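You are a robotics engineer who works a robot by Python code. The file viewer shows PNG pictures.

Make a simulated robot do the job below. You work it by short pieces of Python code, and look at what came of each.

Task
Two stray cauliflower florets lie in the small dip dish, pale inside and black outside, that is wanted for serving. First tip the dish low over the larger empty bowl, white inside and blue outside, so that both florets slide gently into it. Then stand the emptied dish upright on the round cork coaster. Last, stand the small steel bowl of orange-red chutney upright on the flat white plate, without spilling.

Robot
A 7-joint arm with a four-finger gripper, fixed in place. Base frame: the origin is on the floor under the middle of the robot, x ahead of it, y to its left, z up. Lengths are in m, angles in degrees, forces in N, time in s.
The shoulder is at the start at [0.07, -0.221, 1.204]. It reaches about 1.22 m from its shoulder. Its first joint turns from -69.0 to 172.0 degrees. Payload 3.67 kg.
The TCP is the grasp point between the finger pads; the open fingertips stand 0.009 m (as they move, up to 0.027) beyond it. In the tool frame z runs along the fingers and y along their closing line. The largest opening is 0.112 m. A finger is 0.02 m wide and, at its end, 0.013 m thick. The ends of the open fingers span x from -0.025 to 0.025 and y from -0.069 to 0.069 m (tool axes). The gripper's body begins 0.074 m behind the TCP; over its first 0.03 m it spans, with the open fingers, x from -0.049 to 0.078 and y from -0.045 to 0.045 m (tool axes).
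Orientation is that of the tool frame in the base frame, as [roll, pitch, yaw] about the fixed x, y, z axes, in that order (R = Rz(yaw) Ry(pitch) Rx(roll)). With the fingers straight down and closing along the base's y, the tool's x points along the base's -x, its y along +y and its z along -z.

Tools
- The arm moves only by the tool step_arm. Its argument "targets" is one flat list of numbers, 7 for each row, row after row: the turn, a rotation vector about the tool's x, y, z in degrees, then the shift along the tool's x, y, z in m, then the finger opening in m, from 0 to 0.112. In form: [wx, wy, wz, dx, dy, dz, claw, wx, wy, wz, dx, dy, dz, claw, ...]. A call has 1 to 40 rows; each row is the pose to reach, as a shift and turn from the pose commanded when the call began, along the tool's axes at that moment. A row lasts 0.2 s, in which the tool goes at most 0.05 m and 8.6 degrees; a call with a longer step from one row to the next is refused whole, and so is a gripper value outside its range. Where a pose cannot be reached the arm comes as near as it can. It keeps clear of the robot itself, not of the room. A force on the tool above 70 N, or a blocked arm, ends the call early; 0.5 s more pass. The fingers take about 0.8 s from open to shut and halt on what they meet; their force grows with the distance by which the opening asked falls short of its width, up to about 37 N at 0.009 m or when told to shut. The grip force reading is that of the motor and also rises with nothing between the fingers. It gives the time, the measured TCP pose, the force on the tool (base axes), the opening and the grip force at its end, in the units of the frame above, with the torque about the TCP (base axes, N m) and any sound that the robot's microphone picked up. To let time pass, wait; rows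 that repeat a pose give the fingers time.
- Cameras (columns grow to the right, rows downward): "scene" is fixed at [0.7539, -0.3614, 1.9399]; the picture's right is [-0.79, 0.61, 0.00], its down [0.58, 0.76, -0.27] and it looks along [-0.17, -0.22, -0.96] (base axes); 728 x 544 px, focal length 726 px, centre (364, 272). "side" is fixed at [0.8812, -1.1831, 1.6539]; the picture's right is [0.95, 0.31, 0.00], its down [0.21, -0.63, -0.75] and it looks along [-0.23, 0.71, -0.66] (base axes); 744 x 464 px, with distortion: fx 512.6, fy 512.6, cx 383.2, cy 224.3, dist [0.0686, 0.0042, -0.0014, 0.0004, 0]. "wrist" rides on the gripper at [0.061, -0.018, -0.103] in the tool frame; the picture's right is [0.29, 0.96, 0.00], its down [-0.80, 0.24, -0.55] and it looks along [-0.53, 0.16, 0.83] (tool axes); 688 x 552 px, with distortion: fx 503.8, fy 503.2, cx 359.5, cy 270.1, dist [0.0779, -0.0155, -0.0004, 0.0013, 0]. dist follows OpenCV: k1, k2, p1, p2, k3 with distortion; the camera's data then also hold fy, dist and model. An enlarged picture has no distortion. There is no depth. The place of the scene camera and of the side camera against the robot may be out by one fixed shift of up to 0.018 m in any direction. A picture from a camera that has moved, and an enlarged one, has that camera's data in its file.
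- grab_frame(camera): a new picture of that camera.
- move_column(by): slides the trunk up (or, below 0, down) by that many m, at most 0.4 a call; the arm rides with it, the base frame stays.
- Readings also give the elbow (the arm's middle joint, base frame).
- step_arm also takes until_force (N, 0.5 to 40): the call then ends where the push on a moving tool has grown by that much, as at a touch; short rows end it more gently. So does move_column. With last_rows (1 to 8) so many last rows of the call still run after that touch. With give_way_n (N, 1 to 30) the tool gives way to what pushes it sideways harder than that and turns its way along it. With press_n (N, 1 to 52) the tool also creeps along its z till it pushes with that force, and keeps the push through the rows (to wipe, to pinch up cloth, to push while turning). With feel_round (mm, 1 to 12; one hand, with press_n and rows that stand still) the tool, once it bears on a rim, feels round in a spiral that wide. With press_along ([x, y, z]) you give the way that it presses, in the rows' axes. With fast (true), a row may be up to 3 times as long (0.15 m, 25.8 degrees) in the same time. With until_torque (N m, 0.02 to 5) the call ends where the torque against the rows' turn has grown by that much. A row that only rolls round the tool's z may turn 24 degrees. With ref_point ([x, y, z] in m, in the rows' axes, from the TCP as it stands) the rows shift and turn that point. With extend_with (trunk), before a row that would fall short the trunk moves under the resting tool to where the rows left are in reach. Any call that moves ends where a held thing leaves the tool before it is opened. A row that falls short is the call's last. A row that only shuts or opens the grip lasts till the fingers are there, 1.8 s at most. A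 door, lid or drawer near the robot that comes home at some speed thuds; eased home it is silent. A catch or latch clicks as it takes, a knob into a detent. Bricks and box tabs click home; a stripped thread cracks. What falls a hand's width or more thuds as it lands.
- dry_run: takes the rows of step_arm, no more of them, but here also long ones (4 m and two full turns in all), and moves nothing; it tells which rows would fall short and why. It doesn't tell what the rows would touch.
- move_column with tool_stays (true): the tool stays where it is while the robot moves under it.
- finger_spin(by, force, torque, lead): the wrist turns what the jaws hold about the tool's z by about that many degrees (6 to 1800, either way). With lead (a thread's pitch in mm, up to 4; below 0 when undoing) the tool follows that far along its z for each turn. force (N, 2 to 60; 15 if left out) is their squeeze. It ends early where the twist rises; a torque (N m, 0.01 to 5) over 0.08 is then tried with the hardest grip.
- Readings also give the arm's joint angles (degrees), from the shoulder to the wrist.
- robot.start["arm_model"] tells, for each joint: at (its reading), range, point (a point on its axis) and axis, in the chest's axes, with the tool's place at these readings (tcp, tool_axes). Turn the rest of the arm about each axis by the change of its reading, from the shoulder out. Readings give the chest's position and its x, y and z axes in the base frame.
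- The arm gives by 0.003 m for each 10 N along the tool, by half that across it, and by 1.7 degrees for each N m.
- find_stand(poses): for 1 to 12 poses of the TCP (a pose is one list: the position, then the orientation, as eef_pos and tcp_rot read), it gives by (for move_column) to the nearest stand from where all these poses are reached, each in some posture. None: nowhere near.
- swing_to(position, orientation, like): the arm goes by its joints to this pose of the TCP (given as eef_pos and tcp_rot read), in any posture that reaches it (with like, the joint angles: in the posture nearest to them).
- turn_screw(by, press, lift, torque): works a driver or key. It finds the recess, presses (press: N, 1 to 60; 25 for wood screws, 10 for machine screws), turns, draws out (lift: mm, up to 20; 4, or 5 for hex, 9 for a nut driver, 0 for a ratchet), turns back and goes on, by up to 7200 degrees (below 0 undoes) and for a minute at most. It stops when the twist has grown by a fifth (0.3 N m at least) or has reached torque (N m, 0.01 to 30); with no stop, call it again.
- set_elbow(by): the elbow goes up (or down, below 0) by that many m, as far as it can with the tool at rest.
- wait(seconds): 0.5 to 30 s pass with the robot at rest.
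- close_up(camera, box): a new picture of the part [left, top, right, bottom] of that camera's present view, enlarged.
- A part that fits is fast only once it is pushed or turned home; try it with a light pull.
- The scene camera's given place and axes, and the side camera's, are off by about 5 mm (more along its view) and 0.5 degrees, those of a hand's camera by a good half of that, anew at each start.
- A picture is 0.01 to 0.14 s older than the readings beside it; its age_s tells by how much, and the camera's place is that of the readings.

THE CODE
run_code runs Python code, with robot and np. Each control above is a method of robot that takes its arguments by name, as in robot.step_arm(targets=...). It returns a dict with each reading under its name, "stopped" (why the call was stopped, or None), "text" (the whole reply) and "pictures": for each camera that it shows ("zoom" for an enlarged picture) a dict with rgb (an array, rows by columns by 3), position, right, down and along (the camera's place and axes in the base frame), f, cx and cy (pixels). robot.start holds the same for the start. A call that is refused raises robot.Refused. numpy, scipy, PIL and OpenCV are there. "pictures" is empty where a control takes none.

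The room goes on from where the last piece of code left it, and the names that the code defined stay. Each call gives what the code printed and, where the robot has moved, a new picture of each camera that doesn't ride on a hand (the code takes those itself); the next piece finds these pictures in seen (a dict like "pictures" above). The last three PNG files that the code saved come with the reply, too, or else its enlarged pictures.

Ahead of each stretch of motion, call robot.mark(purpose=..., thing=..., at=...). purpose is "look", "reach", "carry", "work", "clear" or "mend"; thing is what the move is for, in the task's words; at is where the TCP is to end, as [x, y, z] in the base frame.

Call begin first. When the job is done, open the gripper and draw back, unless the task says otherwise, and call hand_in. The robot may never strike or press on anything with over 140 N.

Request:
begin()

```text
The code runs in /workdir/runs/start0.
t: 0.0
eef_pos: [0.4184, -0.5851, 1.2863]
tcp_rot: [180.0, 0.0, -180.0]
wrist_force: [-0.5, 1.1, 0.1]
ft_torque: [-0.01, -0.02, 0.01]
width: 0.1117
grip_force: 0.0
joint angles: [167.7, -5.1, -55.2, 116.6, 14.9, -61.2, -61.6]
elbow: [0.1985, -0.2036, 1.7076]
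trunk travel left (down, up): [-0.652, 0.188]
chest position: [-0.0003, -0.0002, 1.2038]
chest axes: [[1.0, -0.0002, -0.0001], [0.0002, 1.0, 0.0004], [0.0001, -0.0004, 1.0]]
at 0 s; pictures: scene, side
```

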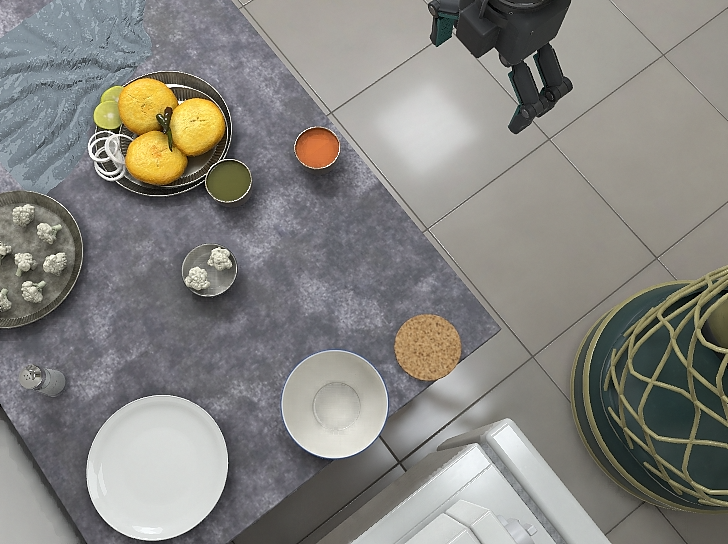

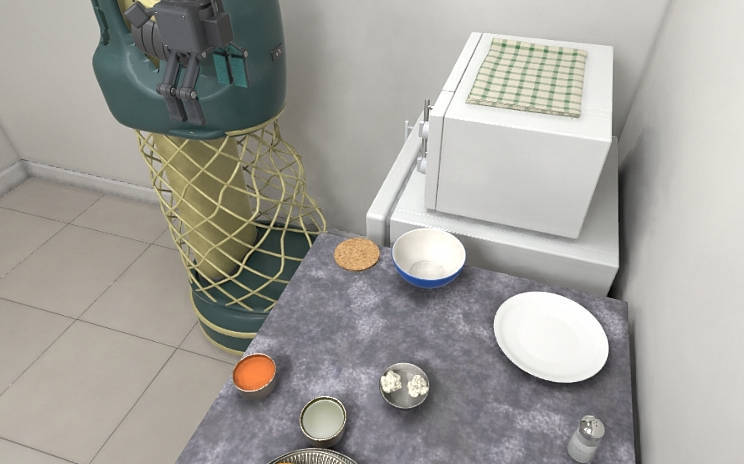

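```python
import pprint
print(robot.start.keys())
pprint.pprint(robot.start['arm_model'])
for k,v in robot.start['pictures'].items():
    print(k,{a:b for a,b in v.items() if a!='rgb'})
w=robot.grab_frame(camera='wrist')
print(w['text'])
print({a:b for a,b in w['pictures']['wrist'].items() if a!='rgb'})
from PIL import Image
Image.fromarray(w['pictures']['wrist']['rgb']).save('w0.png')
z1=robot.close_up(camera='scene',box=[160,230,260,310])
z2=robot.close_up(camera='side',box=[355,345,455,425])
for z in (z1,z2): print({a:b for a,b in z['pictures']['zoom'].items() if a!='rgb'}, z['pictures']['zoom']['rgb'].shape)
Image.fromarray(z1['pictures']['zoom']['rgb']).save('z1.png')
Image.fromarray(z2['pictures']['zoom']['rgb']).save('z2.png')
```

```text
dict_keys(['stopped', 'text', 't', 'eef_pos', 'tcp_rot', 'wrist_force', 'ft_torque', 'width', 'grip_force', 'joint angles', 'elbow', 'trunk travel left (down, up)', 'chest position', 'chest axes', 'pictures', 'arm_model'])
{'at': [167.67, -5.13, -55.15, 116.65, 14.9, -61.21, -61.55],
 'axis': [[0.0, -1.0, 0.0004],
          [0.9769, -0.0001, -0.2135],
          [0.2127, 0.0897, 0.973],
          [0.7908, 0.5691, -0.2253],
          [0.4176, -0.7708, -0.4811],
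          [-0.8793, -0.4763, -0.0001],
          [0.0003, -0.0005, -1.0]],
 'point': [[0.0699, -0.1357, 0.0001],
           [0.0699, -0.221, 0.0002],
           [0.1031, -0.207, 0.152],
           [0.2014, -0.2042, 0.5043],
           [0.2819, -0.3331, 0.4614],
           [0.4182, -0.5847, 0.3043],
           [0.4183, -0.5847, 0.2493]],
 'range': [[-66.0, 170.0],
           [-23.0, 147.0],
           [-147.0, 147.0],
           [2.0, 144.0],
           [-164.0, 164.0],
           [-115.0, 115.0],
           [-172.0, 172.0]],
 'slides': [False, False, False, False, False, False, False],
 'tcp': [0.4183, -0.5848, 0.0828],
 'tool_axes': [[-1.0, 0.0, -0.0003],
               [0.0, 1.0, -0.0005],
               [0.0003, -0.0005, -1.0]]}
scene {'position': array([ 0.7539, -0.3614,  1.9399]), 'right': array([-0.7941,  0.6077,  0.    ]), 'down': array([ 0.5847,  0.764 , -0.2727]), 'along': array([-0.1657, -0.2166, -0.9621]), 'f': 726.5, 'cx': 364.0, 'cy': 272.0, 'age_s': 0.116}
wrist {'position': array([ 0.3569, -0.604 ,  1.3896]), 'right': array([-2.892e-01,  9.573e-01,  2.000e-04]), 'down': array([0.7968, 0.2406, 0.5544]), 'along': array([ 0.5306,  0.1605, -0.8323]), 'f': 503.8, 'cx': 359.5, 'cy': 270.1, 'fy': 503.2, 'dist': array([ 0.0779, -0.0155, -0.0004,  0.0013,  0.    ]), 'model': 'radial', 'age_s': 0.03}
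side {'position': array([ 0.8812, -1.1831,  1.6539]), 'right': array([0.9504, 0.311 , 0.    ]), 'down': array([ 0.2061, -0.6298, -0.7489]), 'along': array([-0.2329,  0.7117, -0.6627]), 'f': 512.6, 'cx': 383.2, 'cy': 224.3, 'fy': 512.6, 'dist': array([ 0.0686,  0.0042, -0.0014,  0.0004,  0.    ]), 'model': 'radial', 'age_s': 0.126}
taken
{'position': array([ 0.3569, -0.604 ,  1.3896]), 'right': array([-2.892e-01,  9.573e-01,  2.000e-04]), 'down': array([0.7968, 0.2406, 0.5544]), 'along': array([ 0.5306,  0.1605, -0.8323]), 'f': 503.8, 'cx': 359.5, 'cy': 270.1, 'fy': 503.2, 'dist': array([ 0.0779, -0.0155, -0.0004,  0.0013,  0.    ]), 'model': 'radial', 'age_s': 0.03}
{'position': array([ 0.7539, -0.3614,  1.9399]), 'right': array([-0.7941,  0.6077,  0.    ]), 'down': array([ 0.5847,  0.764 , -0.2727]), 'along': array([-0.1657, -0.2166, -0.9621]), 'f': 4940.1, 'cx': 1411.2, 'cy': 285.6, 'age_s': 0.116} (544, 728, 3)
{'position': array([ 0.8812, -1.1831,  1.6539]), 'right': array([0.9504, 0.311 , 0.    ]), 'down': array([ 0.2061, -0.6298, -0.7489]), 'along': array([-0.2329,  0.7117, -0.6627]), 'f': 3008.5, 'cx': 244.7, 'cy': -705.7, 'age_s': 0.126} (462, 744, 3)
at 0 s; pictures: w0.png, z1.png, z2.png
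```

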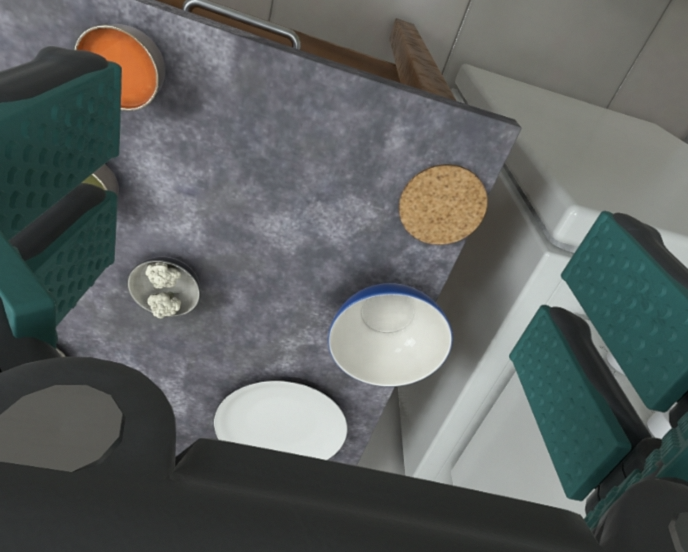

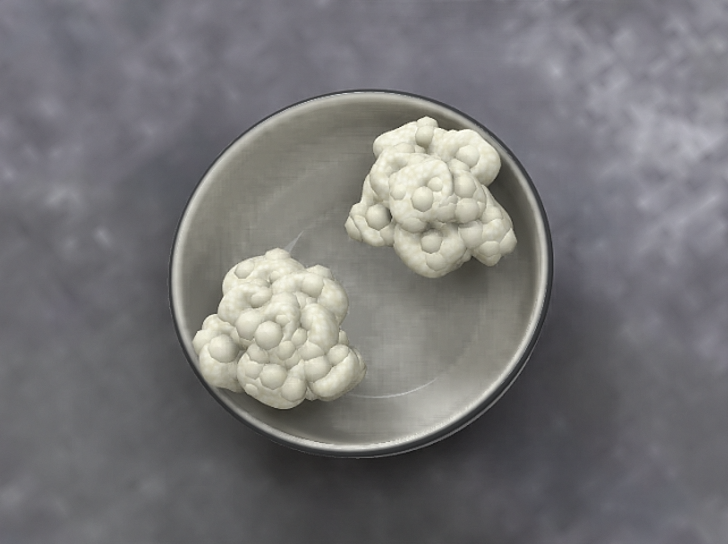

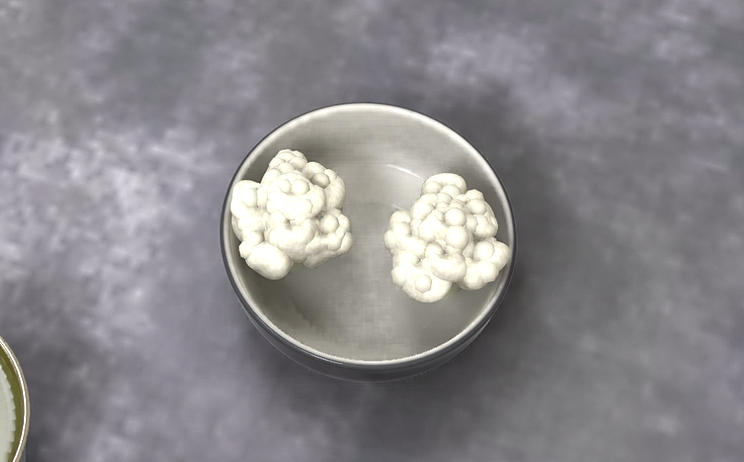

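```python
Z={}
def cu(name,cam,box,save=True):
    z=robot.close_up(camera=cam,box=box)['pictures']['zoom']
    Z[name]=z
    if save: Image.fromarray(z['rgb']).save(name+'.png')
    return z
Z['dish_scene']=z1['pictures']['zoom'];Z['dish_side']=z2['pictures']['zoom']
cu('dish_wrist','wrist',[105,240,225,336])
cu('chut_wrist','wrist',[55,10,185,120])
cu('chut_side','side',[205,342,305,412])
```

```text
at 0 s; pictures: dish_wrist.png, chut_wrist.png, chut_side.png
```

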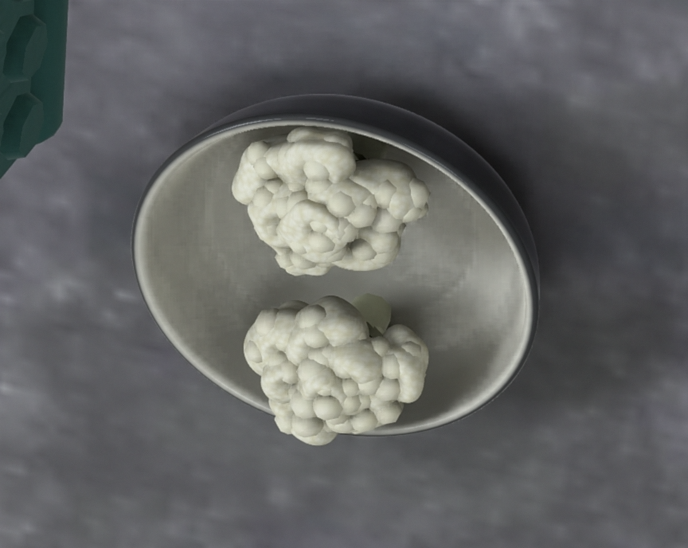

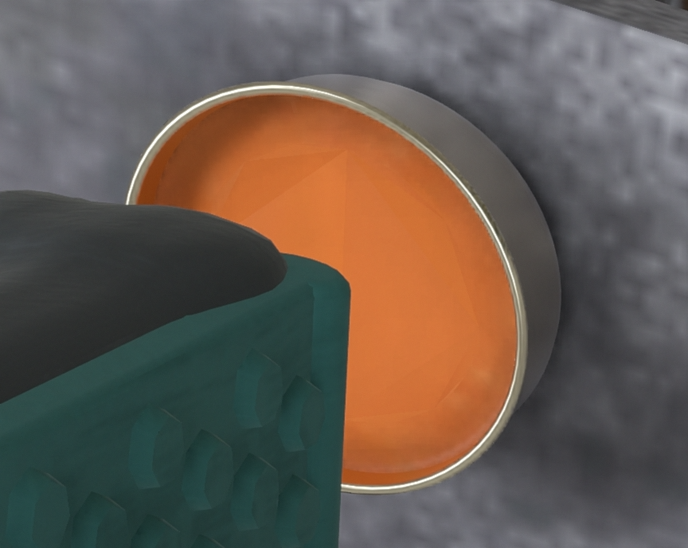

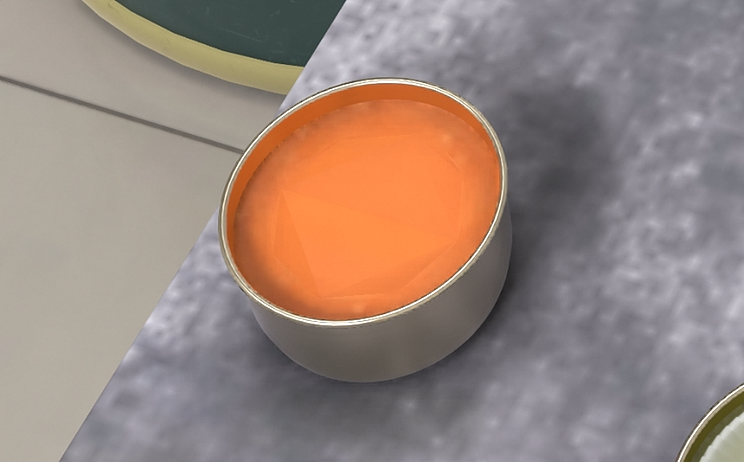

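```python
cu('chut_scene','scene',[267,110,367,190])
cu('bowl_scene','scene',[265,300,485,470])
cu('bowl_side','side',[320,210,480,305])
```

```text
at 0 s; pictures: chut_scene.png, bowl_scene.png, bowl_side.png
```

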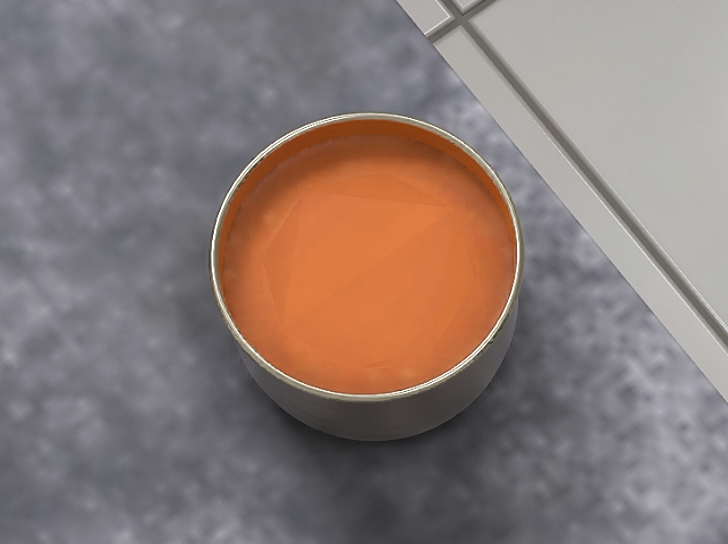

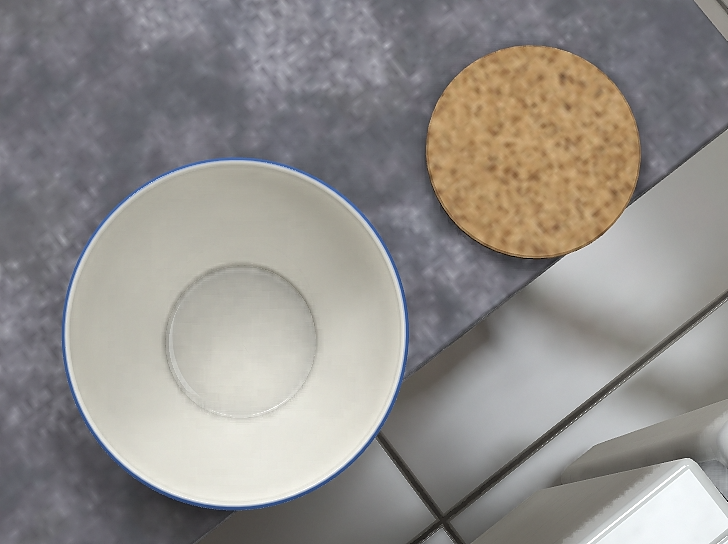

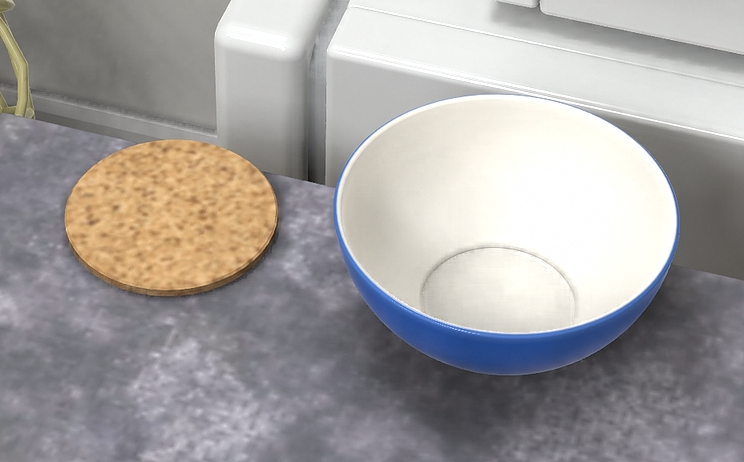

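```python
cu('bowl_wrist','wrist',[270,150,570,400])
cu('plate_scene','scene',[50,380,270,544])
cu('plate_side','side',[470,280,640,390])
```

```text
at 0 s; pictures: bowl_wrist.png, plate_scene.png, plate_side.png
```

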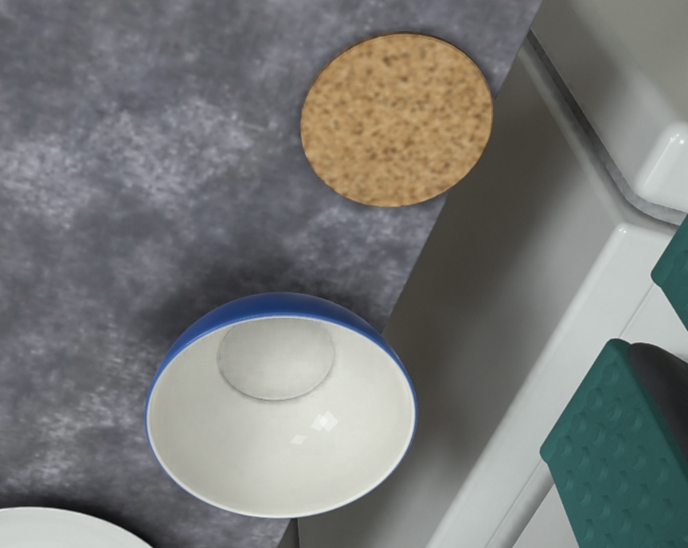

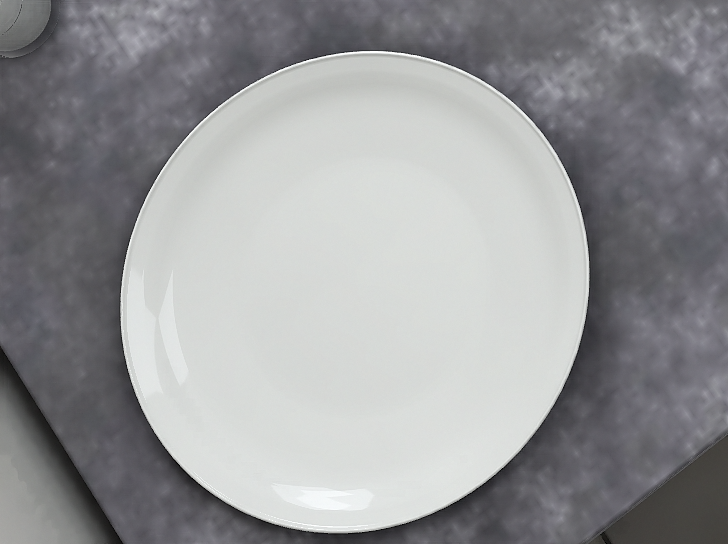

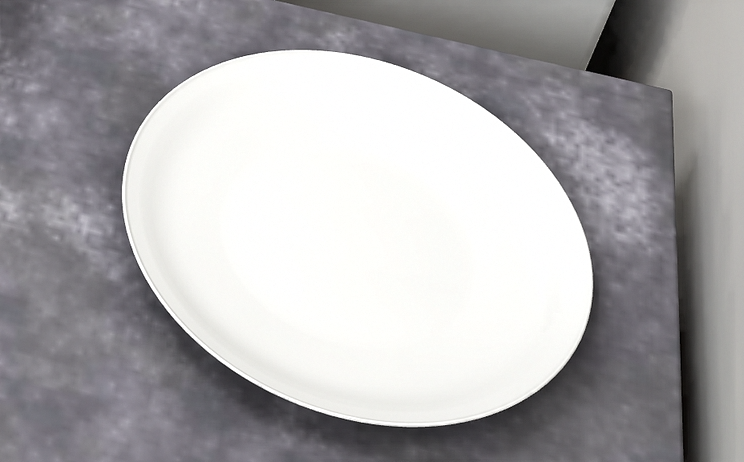

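```python
from scipy.optimize import least_squares
from scipy.spatial.transform import Rotation as Rot
import cv2
def ray(c,u,v):
    if 'dist' in c:
        K=np.array([[c['f'],0,c['cx']],[0,c['fy'],c['cy']],[0,0,1]])
        x,y=cv2.undistortPoints(np.array([[[u,v]]],float),K,np.array(c['dist']))[0,0]
    else: x,y=(u-c['cx'])/c['f'],(v-c['cy'])/c['f']
    d=c['along']+x*c['right']+y*c['down']
    return d/np.linalg.norm(d)
def onz(c,u,v,z,off=0):
    d=ray(c,u,v);p=c['position']+off
    return p+d*(z-p[2])/d[2]
def proj(c,P,off=0):
    P=np.atleast_2d(P)-c['position']-off
    x=P@c['right']/(P@c['along']);y=P@c['down']/(P@c['along'])
    if 'dist' in c:
        k1,k2,p1,p2,k3=c['dist'];r2=x*x+y*y;k=1+k1*r2+k2*r2**2+k3*r2**3
        x,y=x*k+2*p1*x*y+p2*(r2+2*x*x),y*k+p1*(r2+2*y*y)+2*p2*x*y
    return np.c_[x*c['f']+c['cx'],y*c.get('fy',c['f'])+c['cy']]
def circ(P):
    A=np.c_[2*P[:,0],2*P[:,1],np.ones(len(P))];s=np.linalg.lstsq(A,(P[:,:2]**2).sum(1),rcond=None)[0]
    r=np.sqrt(s[2]+s[0]**2+s[1]**2)
    return s[0],s[1],r,np.std(np.hypot(P[:,0]-s[0],P[:,1]-s[1]))
E={
'dish':{'dish_scene':[(365,89),(169,280),(553,268),(358,457),(224,146),(500,140),(226,408),(492,403)],
        'dish_side':[(365,102),(220,230),(517,240),(370,369),(260,141),(476,147)],
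        'dish_wrist':[(132,240),(290,116),(537,310),(385,435),(200,374),(450,167),(490,403),(165,159)]},
'chut':{'chut_scene':[(368,112),(209,260),(524,255),(363,401),(254,157),(480,156),(256,363),(478,356)],
        'chut_side':[(385,77),(219,225),(508,175),(340,327),(272,121),(470,100),(450,283),(252,298)],
        'chut_wrist':[(270,82),(126,203),(528,335),(380,494),(440,150),(490,447),(170,124)]},
'bowl':{'bowl_scene':[(237,157),(62,335),(409,333),(236,510),(112,212),(360,211),(112,459),(358,458)],
        'bowl_side':[(500,94),(334,207),(680,225),(510,339),(380,128),(630,137)],
        'bowl_wrist':[(280,313),(145,418),(417,412),(282,518),(190,490),(380,483)]},
'coaster':{'bowl_scene':[(533,45),(426,152),(640,152),(535,257),(458,76),(610,78)],
        'bowl_side':[(172,139),(65,218),(277,208),(168,290),(100,163),(245,160)],
        'bowl_wrist':[(405,33),(301,124),(492,113),(390,207),(330,184),(462,180)]},
'plate':{'plate_scene':[(372,51),(121,315),(590,275),(340,533),(200,124),(520,109),(190,478),(520,454)],
        'plate_side':[(305,50),(122,195),(593,285),(420,427),(200,347),(500,121),(170,93),(550,378)]}}
def tri(obs):
    A=np.zeros((3,3));b=np.zeros(3)
    for p,d in obs:
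        M=np.eye(3)-np.outer(d,d);A+=M;b+=M@p
    X=np.linalg.solve(A,b)
    return X,[np.round(np.linalg.norm(np.cross(X-p,d)),4) for p,d in obs]
for n,e in E.items():
    obs=[];ks=[]
    for k,pts in e.items():
        c=Z[k];P=np.array([onz(c,u,v,0.9) for u,v in pts]);x,y,r,s=circ(P)
        d=np.array([x,y,0.9])-c['position'];obs.append((c['position'],d/np.linalg.norm(d)));ks.append(r/(c['position'][2]-0.9))
        print(n,k,np.round([x,y,r,s],4))
    X,res=tri(obs[:2]);print('  fixed',X.round(4),res,[round(k*(o[0][2]-X[2]),4) for k,o in zip(ks,obs)])
    X,res=tri(obs);print('  all',X.round(4),res,[round(k*(o[0][2]-X[2]),4) for k,o in zip(ks,obs)])
```

```text
dish dish_scene [ 7.553e-01 -7.380e-01  4.200e-02  4.000e-04]
dish dish_side [ 7.720e-01 -7.383e-01  4.160e-02  1.000e-04]
dish dish_wrist [ 7.627e-01 -7.236e-01  4.140e-02  3.000e-04]
  fixed [ 0.7634 -0.7376  0.8972] [np.float64(0.0082), np.float64(0.0082)] [np.float64(0.0422), np.float64(0.0417), np.float64(0.0416)]
  all [ 0.7643 -0.7327  0.8956] [np.float64(0.0111), np.float64(0.0073), np.float64(0.0083)] [np.float64(0.0422), np.float64(0.0418), np.float64(0.0418)]
chut chut_scene [ 5.099e-01 -8.005e-01  3.620e-02  1.000e-04]
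chut chut_side [ 5.271e-01 -7.923e-01  3.590e-02  3.000e-04]
chut chut_wrist [ 5.239e-01 -7.824e-01  3.580e-02  2.000e-04]
  fixed [ 0.5198 -0.7953  0.9046] [np.float64(0.0089), np.float64(0.0089)] [np.float64(0.0361), np.float64(0.0357), np.float64(0.0354)]
  all [ 0.5206 -0.7905  0.9018] [np.float64(0.0126), np.float64(0.0068), np.float64(0.0089)] [np.float64(0.0362), np.float64(0.0358), np.float64(0.0357)]
bowl bowl_scene [ 7.249e-01 -4.673e-01  7.690e-02  2.000e-04]
bowl bowl_side [ 7.347e-01 -4.297e-01  7.740e-02  2.000e-04]
bowl bowl_wrist [ 0.7645 -0.4392  0.0792  0.0008]
  fixed [ 0.7334 -0.4628  0.9323] [np.float64(0.0076), np.float64(0.0076)] [np.float64(0.0745), np.float64(0.0741), np.float64(0.074)]
  all [ 0.7335 -0.4586  0.9343] [np.float64(0.0091), np.float64(0.0082), np.float64(0.0075)] [np.float64(0.0743), np.float64(0.0739), np.float64(0.0736)]
coaster bowl_scene [ 5.697e-01 -4.500e-01  4.830e-02  3.000e-04]
coaster bowl_side [ 5.927e-01 -4.779e-01  4.740e-02  5.000e-04]
coaster bowl_wrist [ 0.5648 -0.4472  0.0467  0.0007]
  fixed [ 0.5728 -0.4507  0.8708] [np.float64(0.0084), np.float64(0.0084)] [np.float64(0.0497), np.float64(0.0492), np.float64(0.0495)]
  all [ 0.5736 -0.4469  0.8738] [np.float64(0.0099), np.float64(0.0088), np.float64(0.0078)] [np.float64(0.0495), np.float64(0.049), np.float64(0.0492)]
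plate plate_scene [ 9.712e-01 -5.473e-01  9.770e-02  4.000e-04]
plate plate_side [ 9.874e-01 -5.596e-01  9.690e-02  3.000e-04]
  fixed [ 0.9818 -0.5496  0.8859] [np.float64(0.0075), np.float64(0.0075)] [np.float64(0.099), np.float64(0.0987)]
  all [ 0.9818 -0.5496  0.8859] [np.float64(0.0075), np.float64(0.0075)] [np.float64(0.099), np.float64(0.0987)]
at 0 s; pictures: none, as the robot has not moved
```

```python
np.set_printoptions(suppress=True,precision=4,linewidth=150)
cu('g_scene','scene',[400,0,600,150])
cu('g_side','side',[90,0,300,135])
cu('fr_side','side',[340,10,744,320])
```

```text
at 0 s; pictures: g_scene.png, g_side.png, fr_side.png
```

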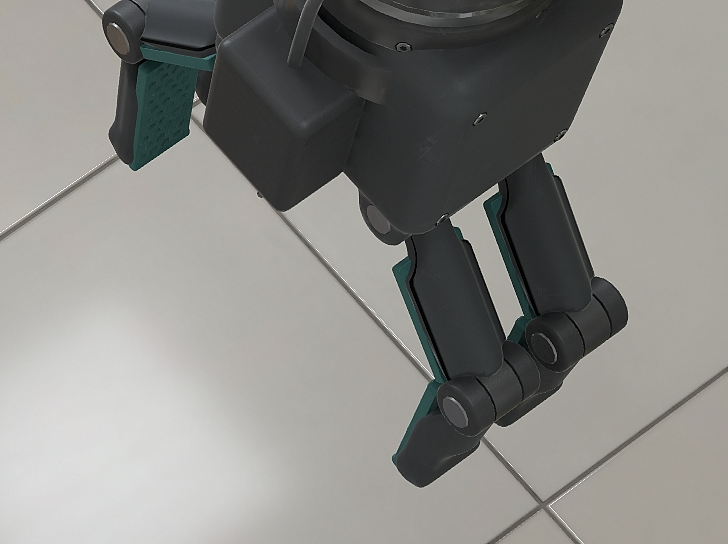

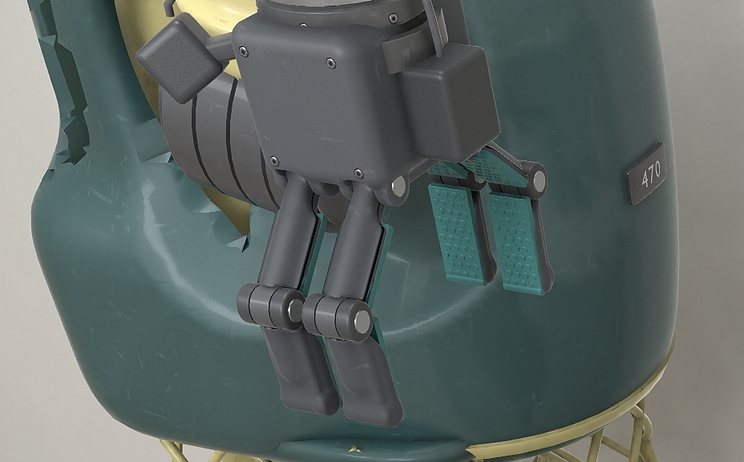

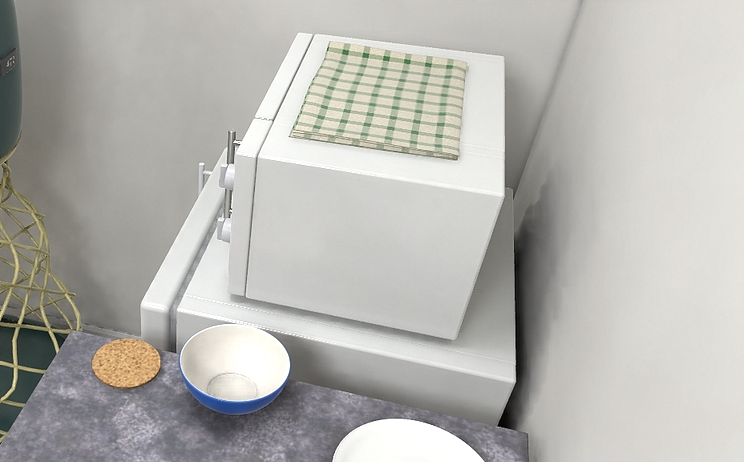

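```python
def camname(k): return k.split('_')[1]
def adj(c,p):
    R=Rot.from_rotvec(p[3:6]).as_matrix();d=dict(c)
    d['position']=c['position']+p[:3]
    for a in ('right','down','along'): d[a]=R@c[a]
    return d
FP=[('g_side',(446,281),(0.3934,-0.5291,1.2773)),('g_side',(483,285),(0.4134,-0.5291,1.2773)),('g_side',(503,290),(0.4234,-0.5291,1.2773)),('g_side',(542,295),(0.4434,-0.5291,1.2773)),
    ('g_scene',(135,170),(0.4434,-0.6411,1.2773)),('g_scene',(189,133),(0.4234,-0.6411,1.2773)),('g_scene',(392,459),(0.4434,-0.5291,1.2773))]
for k,uv,P in FP: print(k,uv,proj(Z[k],np.array(P)).round(0))
names=list(E);cams=['scene','side','wrist']
def res(x):
    r=[];cp={c:x[6*i:6*i+6] for i,c in enumerate(cams)}
    for c in cams:
        s=(0.003,0.005) if c=='wrist' else (0.011,0.008)
        r+=list(cp[c][:3]/s[0])+list(cp[c][3:]/s[1])
    for j,n in enumerate(names):
        X=x[18+4*j:22+4*j]
        for k,pts in E[n].items():
            c=adj(Z[k],cp[camname(k)])
            for u,v in pts:
                P=onz(c,u,v,X[2]);r.append((np.hypot(*(P[:2]-X[:2]))-X[3])/0.0004)
    for k,uv,P in FP:
        c=adj(Z[k],cp[camname(k)]);r+=list((proj(c,np.array(P))[0]-uv)/4)
    return np.array(r)
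x0=np.r_[np.zeros(18),[.764,-.733,.896,.042],[.52,-.79,.902,.036],[.733,-.458,.934,.074],[.573,-.447,.873,.049],[.98,-.55,.886,.099]]
s=least_squares(res,x0);cov=np.linalg.inv(s.jac.T@s.jac);sd=np.sqrt(np.diag(cov))
print(s.x[:18].reshape(3,6));print(s.cost)
for j,n in enumerate(names): print(n,s.x[18+4*j:22+4*j],sd[18+4*j:22+4*j])
CP={c:s.x[6*i:6*i+6] for i,c in enumerate(cams)};OB={n:s.x[18+4*j:22+4*j] for j,n in enumerate(names)}
def ring(c,z,r,n=90):
    t=np.linspace(0,2*np.pi,n);return np.c_[c[0]+r*np.cos(t),c[1]+r*np.sin(t),np.full(n,z)]
def overlay(c,curves,fn):
    im=np.ascontiguousarray(c['rgb']).copy()
    cols=[(255,0,0),(0,255,0),(0,160,255),(255,255,0),(255,0,255),(0,255,255)]
    for i,P in enumerate(curves):
        for u,v in proj(c,P):
            if abs(u)<5000 and abs(v)<5000: cv2.circle(im,(int(round(u)),int(round(v))),1,cols[i%6],-1)
    Image.fromarray(im).save(fn)
d=OB['dish']
for k in ('dish_wrist','dish_side','dish_scene'):
    c=adj(Z[k],CP[camname(k)]);c['rgb']=(255*(c['rgb']/255.)**0.6).astype(np.uint8)
    overlay(c,[ring(d,d[2],d[3]),ring(d,d[2]-0.01,d[3]-0.001),ring(d,d[2]-0.02,d[3]-0.008)],'o_'+k+'.png')
```

```text
g_side (446, 281) [[452. 270.]]
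g_side (483, 285) [[490. 276.]]
g_side (503, 290) [[509. 279.]]
g_side (542, 295) [[547. 285.]]
g_scene (135, 170) [[140. 232.]]
g_scene (189, 133) [[194. 195.]]
g_scene (392, 459) [[396. 518.]]
[[ 0.0008  0.008  -0.0051  0.005  -0.0098 -0.0021]
 [-0.0064  0.012   0.0004 -0.0028  0.0005 -0.0032]
 [-0.0003  0.0006 -0.0018 -0.0031  0.0012  0.0017]]
47.29708960165006
dish [ 0.7657 -0.7248  0.8935  0.0419] [0.0027 0.002  0.0037 0.0003]
chut [ 0.5224 -0.7822  0.9012  0.0357] [0.0015 0.0019 0.0036 0.0003]
bowl [ 0.7363 -0.4505  0.9296  0.0741] [0.0025 0.002  0.0034 0.0006]
coaster [ 0.5763 -0.4384  0.8676  0.0494] [0.0016 0.0018 0.0038 0.0004]
plate [ 0.9848 -0.5369  0.8826  0.0989] [0.0042 0.0024 0.0039 0.0008]
at 0 s; pictures: o_dish_wrist.png, o_dish_side.png, o_dish_scene.png
```

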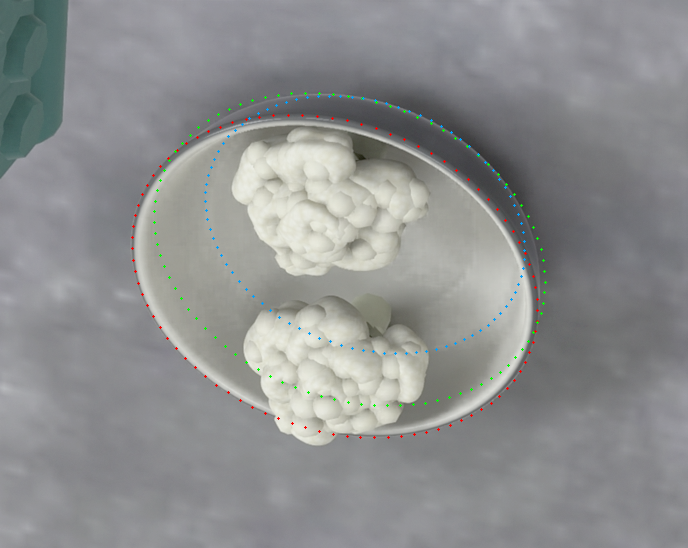

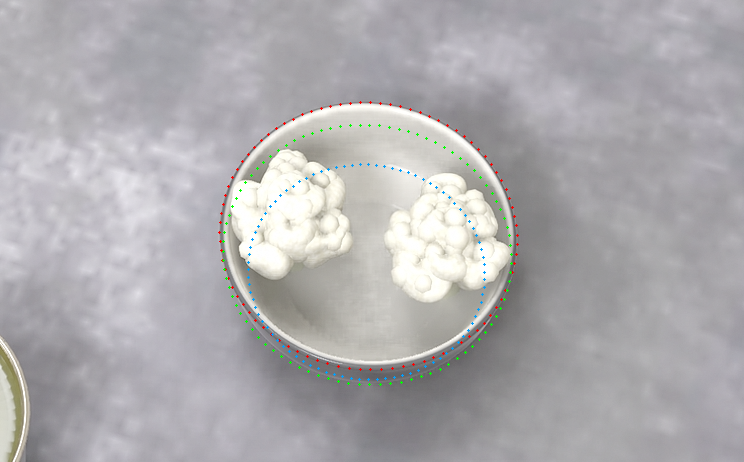

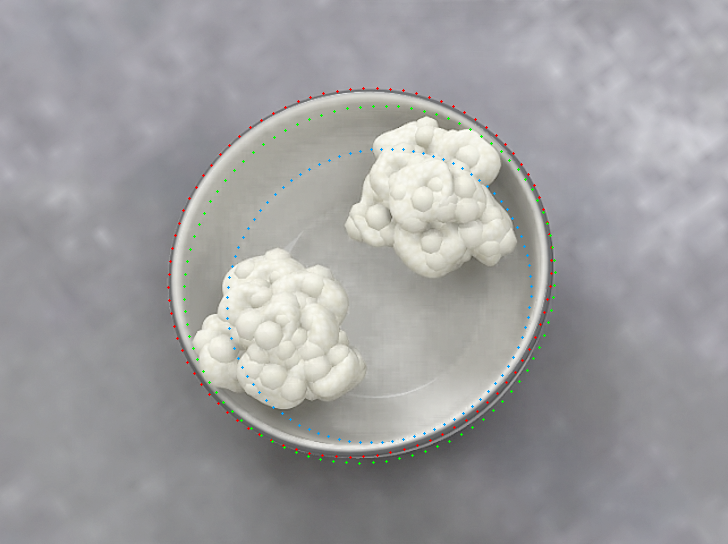

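```python
S0=adj(robot.start['pictures']['scene'],CP['scene']);D0=adj(robot.start['pictures']['side'],CP['side']);W0=adj(robot.start['pictures']['wrist'],CP['wrist'])
A=lambda k: adj(Z[k],CP[camname(k)])
def T(*o): return tri([(c['position'],ray(c,*uv)) for c,uv in o])
print('table corner',T((S0,(501,328)),(A('fr_side'),(71,332)),(W0,(520,126))))
print('green',T((S0,(228,180.5)),(D0,(323,418))))
print('shaker top',T((S0,(29,376)),(D0,(592,425))))
print('fridge door corner',T((S0,(507,421)),(A('fr_side'),(142,304))))
print('floret1',T((A('dish_scene'),(432,197)),(A('dish_side'),(291,213)),(A('dish_wrist'),(328,200))))
print('floret2',T((A('dish_scene'),(279,330)),(A('dish_side'),(446,238)),(A('dish_wrist'),(335,367))))
print('bowl floor',T((A('bowl_scene'),(242,341)),(A('bowl_side'),(498,303)),(A('bowl_wrist'),(276,356))))
for uv in [(230,293),(455,338),(515,381)]: print('on fridge',onz(A('fr_side'),*uv,0.85))
print('table far corner',onz(A('fr_side'),527,432,0.862))
c=OB['coaster'];overlay(A('bowl_side'),[ring(c,c[2],c[3]),ring(c,c[2]-0.006,c[3]),ring(OB['bowl'],OB['bowl'][2],OB['bowl'][3]),ring(OB['bowl'],OB['bowl'][2]-0.02,OB['bowl'][3]-0.004),ring(OB['bowl'],OB['bowl'][2]-0.04,OB['bowl'][3]-0.015)],'o1.png')
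c=OB['chut'];overlay(A('chut_side'),[ring(c,c[2],c[3]),ring(c,c[2]-0.03,c[3]-0.003),ring(c,c[2]-0.007,c[3]-0.003)],'o2.png')
overlay(A('chut_wrist'),[ring(c,c[2],c[3]),ring(c,c[2]-0.03,c[3]-0.003),ring(c,c[2]-0.007,c[3]-0.003)],'o3.png')
AM=robot.start['arm_model'];q0=np.array(AM['at']);AX=np.array(AM['axis']);PT=np.array(AM['point']);RG=np.array(AM['range'])
def fk(q,chest=np.array([0,0,1.2038])):
    R=np.eye(3);t=np.zeros(3);pts=[]
    for i in range(7):
        pts.append(R@PT[i]+t+chest)
        Ri=Rot.from_rotvec(AX[i]/np.linalg.norm(AX[i])*np.radians(q[i]-q0[i])).as_matrix()
        t=t+R@(PT[i]-Ri@PT[i]);R=R@Ri
    return R@np.array(AM['tcp'])+t+chest,R@np.array(AM['tool_axes']).T,np.array(pts)
def ik(p,R,qs,chest=np.array([0,0,1.2038])):
    def f(q):
        a,b,_=fk(q,chest);return np.r_[(a-p)*1000,Rot.from_matrix(b@R.T).as_rotvec()*300,(q-qs)*0.02]
    s=least_squares(f,np.clip(qs,RG[:,0]+.1,RG[:,1]-.1),bounds=(RG[:,0],RG[:,1]));return s.x,np.linalg.norm(s.fun[:6])
Rdown=np.diag([-1.,1,-1])
def ori(a,th):
    # a: heading (deg) toward which the fingers lean, th: lean from straight down
    return Rot.from_euler('z',a,degrees=True).as_matrix()@Rot.from_euler('y',-th,degrees=True).as_matrix()@Rdown
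print(ori(0,30))
for a in (0,-30,-45,-60,-75,-90):
    q=q0;print('a',a)
    for nm,p,th in [('grasp',[.766,-.725,.895],35),('pour',[.736,-.45,.96],-80),('coast',[.576,-.438,.9],35)]:
        q,e=ik(np.array(p),ori(a,th),q);print('  ',nm,q.round(0),round(e,2),fk(q)[2][3].round(2))
```

```text
table corner (array([ 0.4702, -0.3947,  0.8583]), [np.float64(0.0003), np.float64(0.0002), np.float64(0.0003)])
green (array([ 0.6631, -0.8218,  0.901 ]), [np.float64(0.0), np.float64(0.0)])
shaker top (array([ 1.0439, -0.7319,  0.9464]), [np.float64(0.0005), np.float64(0.0005)])
fridge door corner (array([ 0.5474, -0.284 ,  0.8437]), [np.float64(0.0019), np.float64(0.0019)])
floret1 (array([ 0.7436, -0.7278,  0.8957]), [np.float64(0.0004), np.float64(0.0004), np.float64(0.0004)])
floret2 (array([ 0.7871, -0.7226,  0.8964]), [np.float64(0.0007), np.float64(0.0007), np.float64(0.0008)])
bowl floor (array([ 0.736 , -0.4508,  0.8719]), [np.float64(0.0003), np.float64(0.0003), np.float64(0.0003)])
on fridge [ 0.6752 -0.221   0.85  ]
on fridge [ 1.0281 -0.2198  0.85  ]
on fridge [ 1.1138 -0.2871  0.85  ]
table far corner [ 1.1241 -0.3936  0.862 ]
[[-0.866  0.     0.5  ]
 [ 0.     1.     0.   ]
 [-0.5    0.    -0.866]]
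a 0
   grasp [137.  48. -13.  88.  22. -11. -71.] 0.01 [ 0.33 -0.61  1.43]
   pour [ 103.   -2.  -33.   61.    0. -115.  -33.] 45.45 [ 0.58 -0.23  1.29]
   coast [147.  34. -18. 135. -10.  27. -28.] 0.02 [ 0.33 -0.52  1.54]
a -30
   grasp [133.  35. -18.  93.  30.   4. -41.] 0.01 [ 0.4  -0.53  1.46]
   pour [ 109.   31.   11.   62.    0. -115.   20.] 60.41 [ 0.51 -0.48  1.32]
   coast [137.   9. -18. 136.   2.  33.  11.] 0.02 [ 0.44 -0.31  1.56]
a -45
   grasp [128.  24. -24.  92.  42.   3. -30.] 0.01 [ 0.46 -0.45  1.46]
   pour [ 103.   43.   33.   59.    0. -115.   41.] 27.66 [ 0.46 -0.56  1.26]
   coast [134.  -3. -20. 135.   8.  28.  29.] 0.02 [ 0.47 -0.2   1.54]
a -60
   grasp [119.  10. -36.  91.  60.  -6. -19.] 0.01 [ 0.53 -0.33  1.43]
   pour [ 108.   34.    4.   60.   28. -115.   32.] 0.05 [ 0.49 -0.51  1.3 ]
   coast [133.  -9. -20. 132.  23.  19.  33.] 0.02 [ 0.47 -0.15  1.53]
a -75
   grasp [108.  -2. -51.  87.  59. -20.   9.] 0.01 [ 0.57 -0.23  1.34]
   pour [ 110.   23.  -20.   68.   54. -115.   24.] 0.01 [ 0.53 -0.44  1.33]
   coast [130. -16. -23. 129.  46.   8.  28.] 0.02 [ 0.48 -0.09  1.5 ]
a -90
   grasp [101.  -5. -60.  82.  52. -32.  35.] 0.02 [ 0.58 -0.2   1.28]
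   pour [ 115.   27.  -19.   77.   61. -104.   27.] 0.01 [ 0.5  -0.47  1.37]
   coast [126. -23. -28. 125.   8.  -7.  82.] 0.1 [ 0.48 -0.03  1.46]
at 0 s; pictures: o1.png, o2.png, o3.png
```

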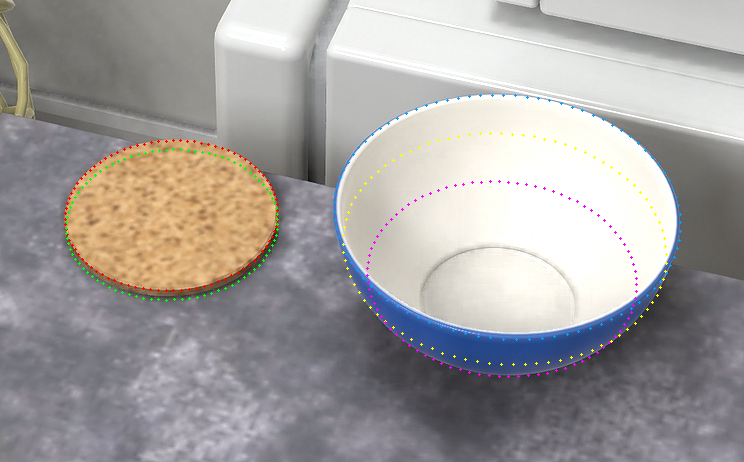

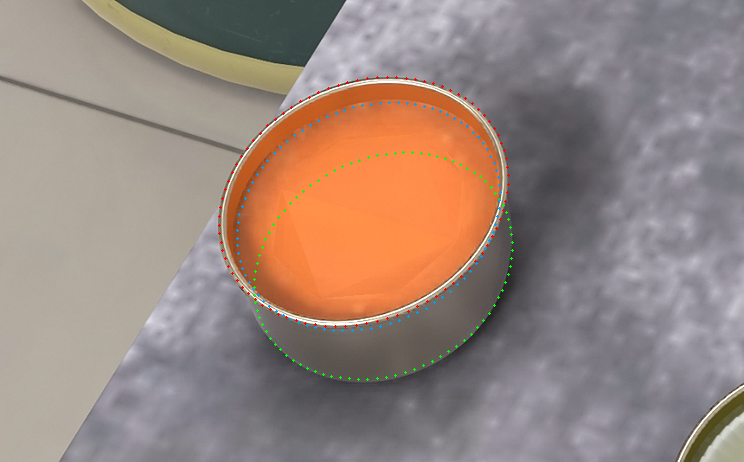

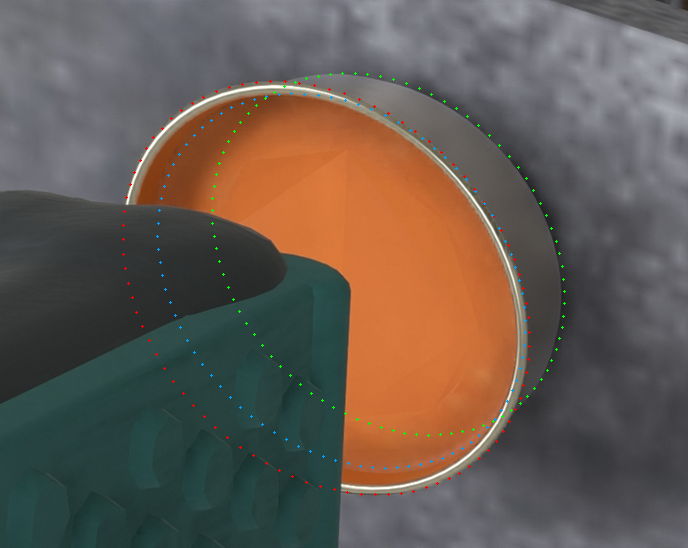

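```python
tcp0=np.array(robot.start['eef_pos'])
def onx(c,u,v,x):
    d=ray(c,u,v);p=c['position'];return p+d*(x-p[0])/d[0]
for nm,k,uv in [('kn+','g_side',(540,181)),('kn-','g_side',(362,322)),('base-','g_side',(397,186)),('kn-','g_scene',(117,38)),('kn+','g_scene',(454,411)),('base+','g_scene',(378,219))]:
    print(nm,k,Rdown@(onx(A(k),*uv,0.4184+0.027)-tcp0))
for nm,a,b in [('kn+',(540,181),(454,411)),('kn-',(362,322),(117,38))]:
    X,e=T((A('g_side'),a),(A('g_scene'),b));print(nm,Rdown@(X-tcp0),e)
def box(x0,x1,y0,y1,z0,z1,n=12):
    P=[]
    for t in np.linspace(0,1,n):
        for a in (0,1):
            for b in (0,1):
                P+=[[x0+t*(x1-x0),(y0,y1)[a],(z0,z1)[b]],[(x0,x1)[a],y0+t*(y1-y0),(z0,z1)[b]],[(x0,x1)[a],(y0,y1)[b],z0+t*(z1-z0)]]
    return np.array(P)
cur=[box(-.033,.033,-.036,.036,-.135,-.074,25),box(-.049,-.03,-.02,.02,-.125,-.085),np.array([[.061,-.018,-.103]]),box(.045,.082,-.035,0,-.135,-.09)]
overlay(A('g_side'),[P@Rdown.T+tcp0 for P in cur],'o1.png');overlay(A('g_scene'),[P@Rdown.T+tcp0 for P in cur],'o2.png')
```

```text
kn+ g_side [-0.027   0.068  -0.0405]
kn- g_side [-0.027  -0.0702 -0.0413]
base- g_side [-0.027  -0.03   -0.0791]
kn- g_scene [-0.027  -0.0683 -0.0405]
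kn+ g_scene [-0.027   0.0683 -0.0389]
base+ g_scene [-0.027   0.028  -0.0767]
kn+ [-0.0271  0.0685 -0.0401] [np.float64(0.0005), np.float64(0.0005)]
kn- [-0.0263 -0.0687 -0.0402] [np.float64(0.0005), np.float64(0.0005)]
at 0 s; pictures: o1.png, o2.png
```

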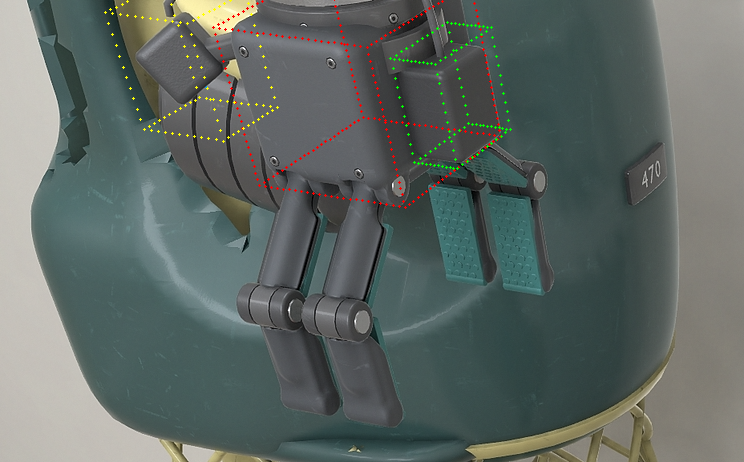

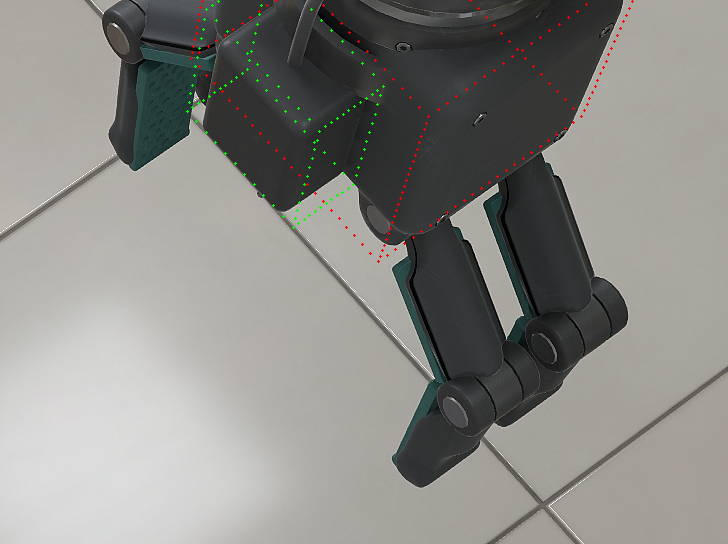

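```python
from scipy.spatial import cKDTree
from scipy.interpolate import PchipInterpolator, CubicSpline
def knz(w): return -0.078+np.sqrt(0.055**2-(w/2-0.0165)**2)
def sbox(x0,x1,y0,y1,z0,z1,d=0.004):
    g=[np.linspace(a,b,max(2,int(abs(b-a)/d)+1)) for a,b in((x0,x1),(y0,y1),(z0,z1))]
    G=np.stack(np.meshgrid(*g,indexing='ij'),-1);m=np.ones(G.shape[:3],bool);m[1:-1,1:-1,1:-1]=False
    return G[m]
def grip_pts(w):
    k=knz(w);P=[]
    for s in(1,-1):
        P.append(sbox(-.025,.025,s*w/2,s*(w/2+.015),k,k+.049))
        P.append(sbox(-.028,.028,s*(w/2+.003),s*(w/2+.022),k-.009,k+.009))
        for t in np.linspace(0,1,10):
            y=(w/2+.0125)*(1-t)+.029*t;z=k*(1-t)-.078*t
            P.append(sbox(-.025,.025,s*(y-.012),s*(y+.008),z-.002,z+.002))
    P+= [sbox(-.033,.033,-.04,.04,-.14,-.074),sbox(-.049,-.03,-.022,.022,-.125,-.078),sbox(.04,.082,-.036,0,-.135,-.088),sbox(-.045,.045,-.045,.045,-.26,-.14,.01)]
    return np.vstack(P)
prof=[(0,.042),(-.005,.0412),(-.01,.040),(-.015,.0375),(-.02,.0345),(-.025,.030),(-.031,.026),(-.031,.015)]
DP=np.vstack([ring((0,0),z,r,60) for z,r in prof])
B=OB['bowl']
bp=PchipInterpolator([-.058,-.05,-.04,-.02,0],[.033,.046,.056,.067,.071])
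BP=np.vstack([ring(B,B[2]+z,bp(z)+o,200) for z in np.linspace(-.058,0,30) for o in (0,.0035)]+[ring(B,B[2]+.001,.0725,200)])
BT=cKDTree(BP)
AD=-80;TH=32
pv=np.array([np.cos(np.radians(AD)),np.sin(np.radians(AD)),0])
Rg=ori(AD,TH);cT=np.array([0,0,0.006])   # rim centre in tool frame
DT=DP@Rg+cT;GP=grip_pts(0.082);lipT=Rg.T@(pv*0.042)+cT
ALL=np.vstack([DT,GP])
def pourpose(phi,h,zl):
    R=ori(AD,TH-phi);lip=np.r_[B[:2],zl]+pv*h
    return lip-R@lipT,R
def clr(p,R): 
    return BT.query(ALL@R.T+p,distance_upper_bound=0.03)[0].min()
for phi in (0,15,30,45,60,75,90,100,110,120):
    row=[]
    for h in (-.02,-.01,0,.01,.02,.03,.04):
        z=1.0
        while z>0.88 and clr(*pourpose(phi,h,z-0.002))>0.009: z-=0.002
        row.append(round(z,3))
    print(phi,row)
c=A('fr_side');d=ray(c,257,157);print('microwave top',c['position']+d*(-0.221-c['position'][1])/d[1])
```

```text
0 [0.972, 0.972, 0.97, 0.966, 0.964, 0.956, 0.94]
15 [0.96, 0.958, 0.954, 0.95, 0.95, 0.946, 0.928]
30 [0.95, 0.944, 0.938, 0.934, 0.934, 0.93, 0.928]
45 [0.94, 0.932, 0.922, 0.92, 0.918, 0.912, 0.926]
60 [0.928, 0.916, 0.91, 0.906, 0.9, 0.914, 0.926]
75 [0.916, 0.906, 0.9, 0.9, 0.91, 0.92, 0.926]
90 [0.906, 0.908, 0.908, 0.91, 0.916, 0.924, 0.926]
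100 [0.914, 0.916, 0.916, 0.916, 0.92, 0.924, 0.928]
110 [0.922, 0.924, 0.924, 0.924, 0.924, 0.926, 0.928]
120 [0.932, 0.932, 0.932, 0.932, 0.93, 0.93, 0.93]
microwave top [ 0.7002 -0.221   1.1043]
at 0 s; pictures: none, as the robot has not moved
```

```python
CMD=[tcp0.copy(),Rdown.copy()]
def rows(poses,base=None):
    p0,R0=base or CMD;out=[]
    for p,R,w in poses:
        out+=list(np.degrees(Rot.from_matrix(R0.T@R).as_rotvec()))+list(R0.T@(p-p0))+[w]
    return [float(x) for x in out]
def meas(r): return np.array(r['eef_pos']),Rot.from_euler('xyz',r['tcp_rot'],degrees=True).as_matrix()
def steps(poses):
    P=[CMD[0]]+[p for p,_,_ in poses];R=[CMD[1]]+[r for _,r,_ in poses]
    return np.linalg.norm(np.diff(P,axis=0),axis=1).round(3),np.array([np.degrees(Rot.from_matrix(a.T@b).magnitude()) for a,b in zip(R,R[1:])]).round(1)
def go(poses,**kw):
    global last
    r=robot.step_arm(targets=rows(poses),**kw);last=r
    if r['stopped']: CMD[:]=meas(r)
    else: CMD[:]=[np.array(poses[-1][0]),poses[-1][1]]
    print(r['text']);print('cmd',CMD[0]);return r
def ease(n): 
    t=np.arange(1,n+1)/n;return t*t*(3-2*t)
Dc=OB['dish'][:3]
pg=Dc-Rg@cT
pre=pg-Rg[:,2]*0.045+np.array([0,0,0.03])
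def bez(Ps,s):
    Ps=[np.array(p,float) for p in Ps]
    while len(Ps)>1: Ps=[a*(1-s)+b*s for a,b in zip(Ps,Ps[1:])]
    return Ps[0]
reach=[(bez([tcp0,pre+np.array([-.05,.06,.16]),pre],s),ori(AD*s,TH*s),0.112) for s in ease(19)]
print(pg,pre,steps(reach))
print(robot.dry_run(targets=rows(reach))['text'])
key=np.array([[0,.035,.975],[15,.031,.957],[30,.025,.940],[45,.015,.923],[60,.005,.912],[75,-.003,.907],[90,-.005,.910],[100,-.005,.917],[110,-.004,.925],[120,-.002,.933]])
kf=PchipInterpolator(key[:,0],key[:,1:])
test=reach[1::2]+[(pg,Rg,.08),(pg+[0,0,.08],Rg,.08)]+[(*pourpose(f,*kf(f)),.08) for f in (0,15,30,45,60,75,90,100,110,120,90,60,30,0)]+[(np.array([.576,-.44,.98]),ori(-60,TH),.08),(np.array([.576,-.44,.905]),ori(-60,TH),.08)]
print(robot.dry_run(targets=rows(test))['text'])
```

```text
[ 0.7651 -0.7217  0.8986] [ 0.761  -0.6982  0.9668] (array([0.005, 0.015, 0.024, 0.03 , 0.035, 0.038, 0.04 , 0.041, 0.04 , 0.038, 0.036, 0.033, 0.029, 0.026, 0.022, 0.018, 0.013, 0.008, 0.003]), array([0.7, 2. , 3.1, 4.1, 4.9, 5.6, 6.1, 6.5, 6.7, 6.8, 6.7, 6.5, 6.1, 5.6, 4.9, 4.1, 3.1, 2. , 0.7]))
every row is in reach
every row is in reach
at 0 s; pictures: scene, side
```

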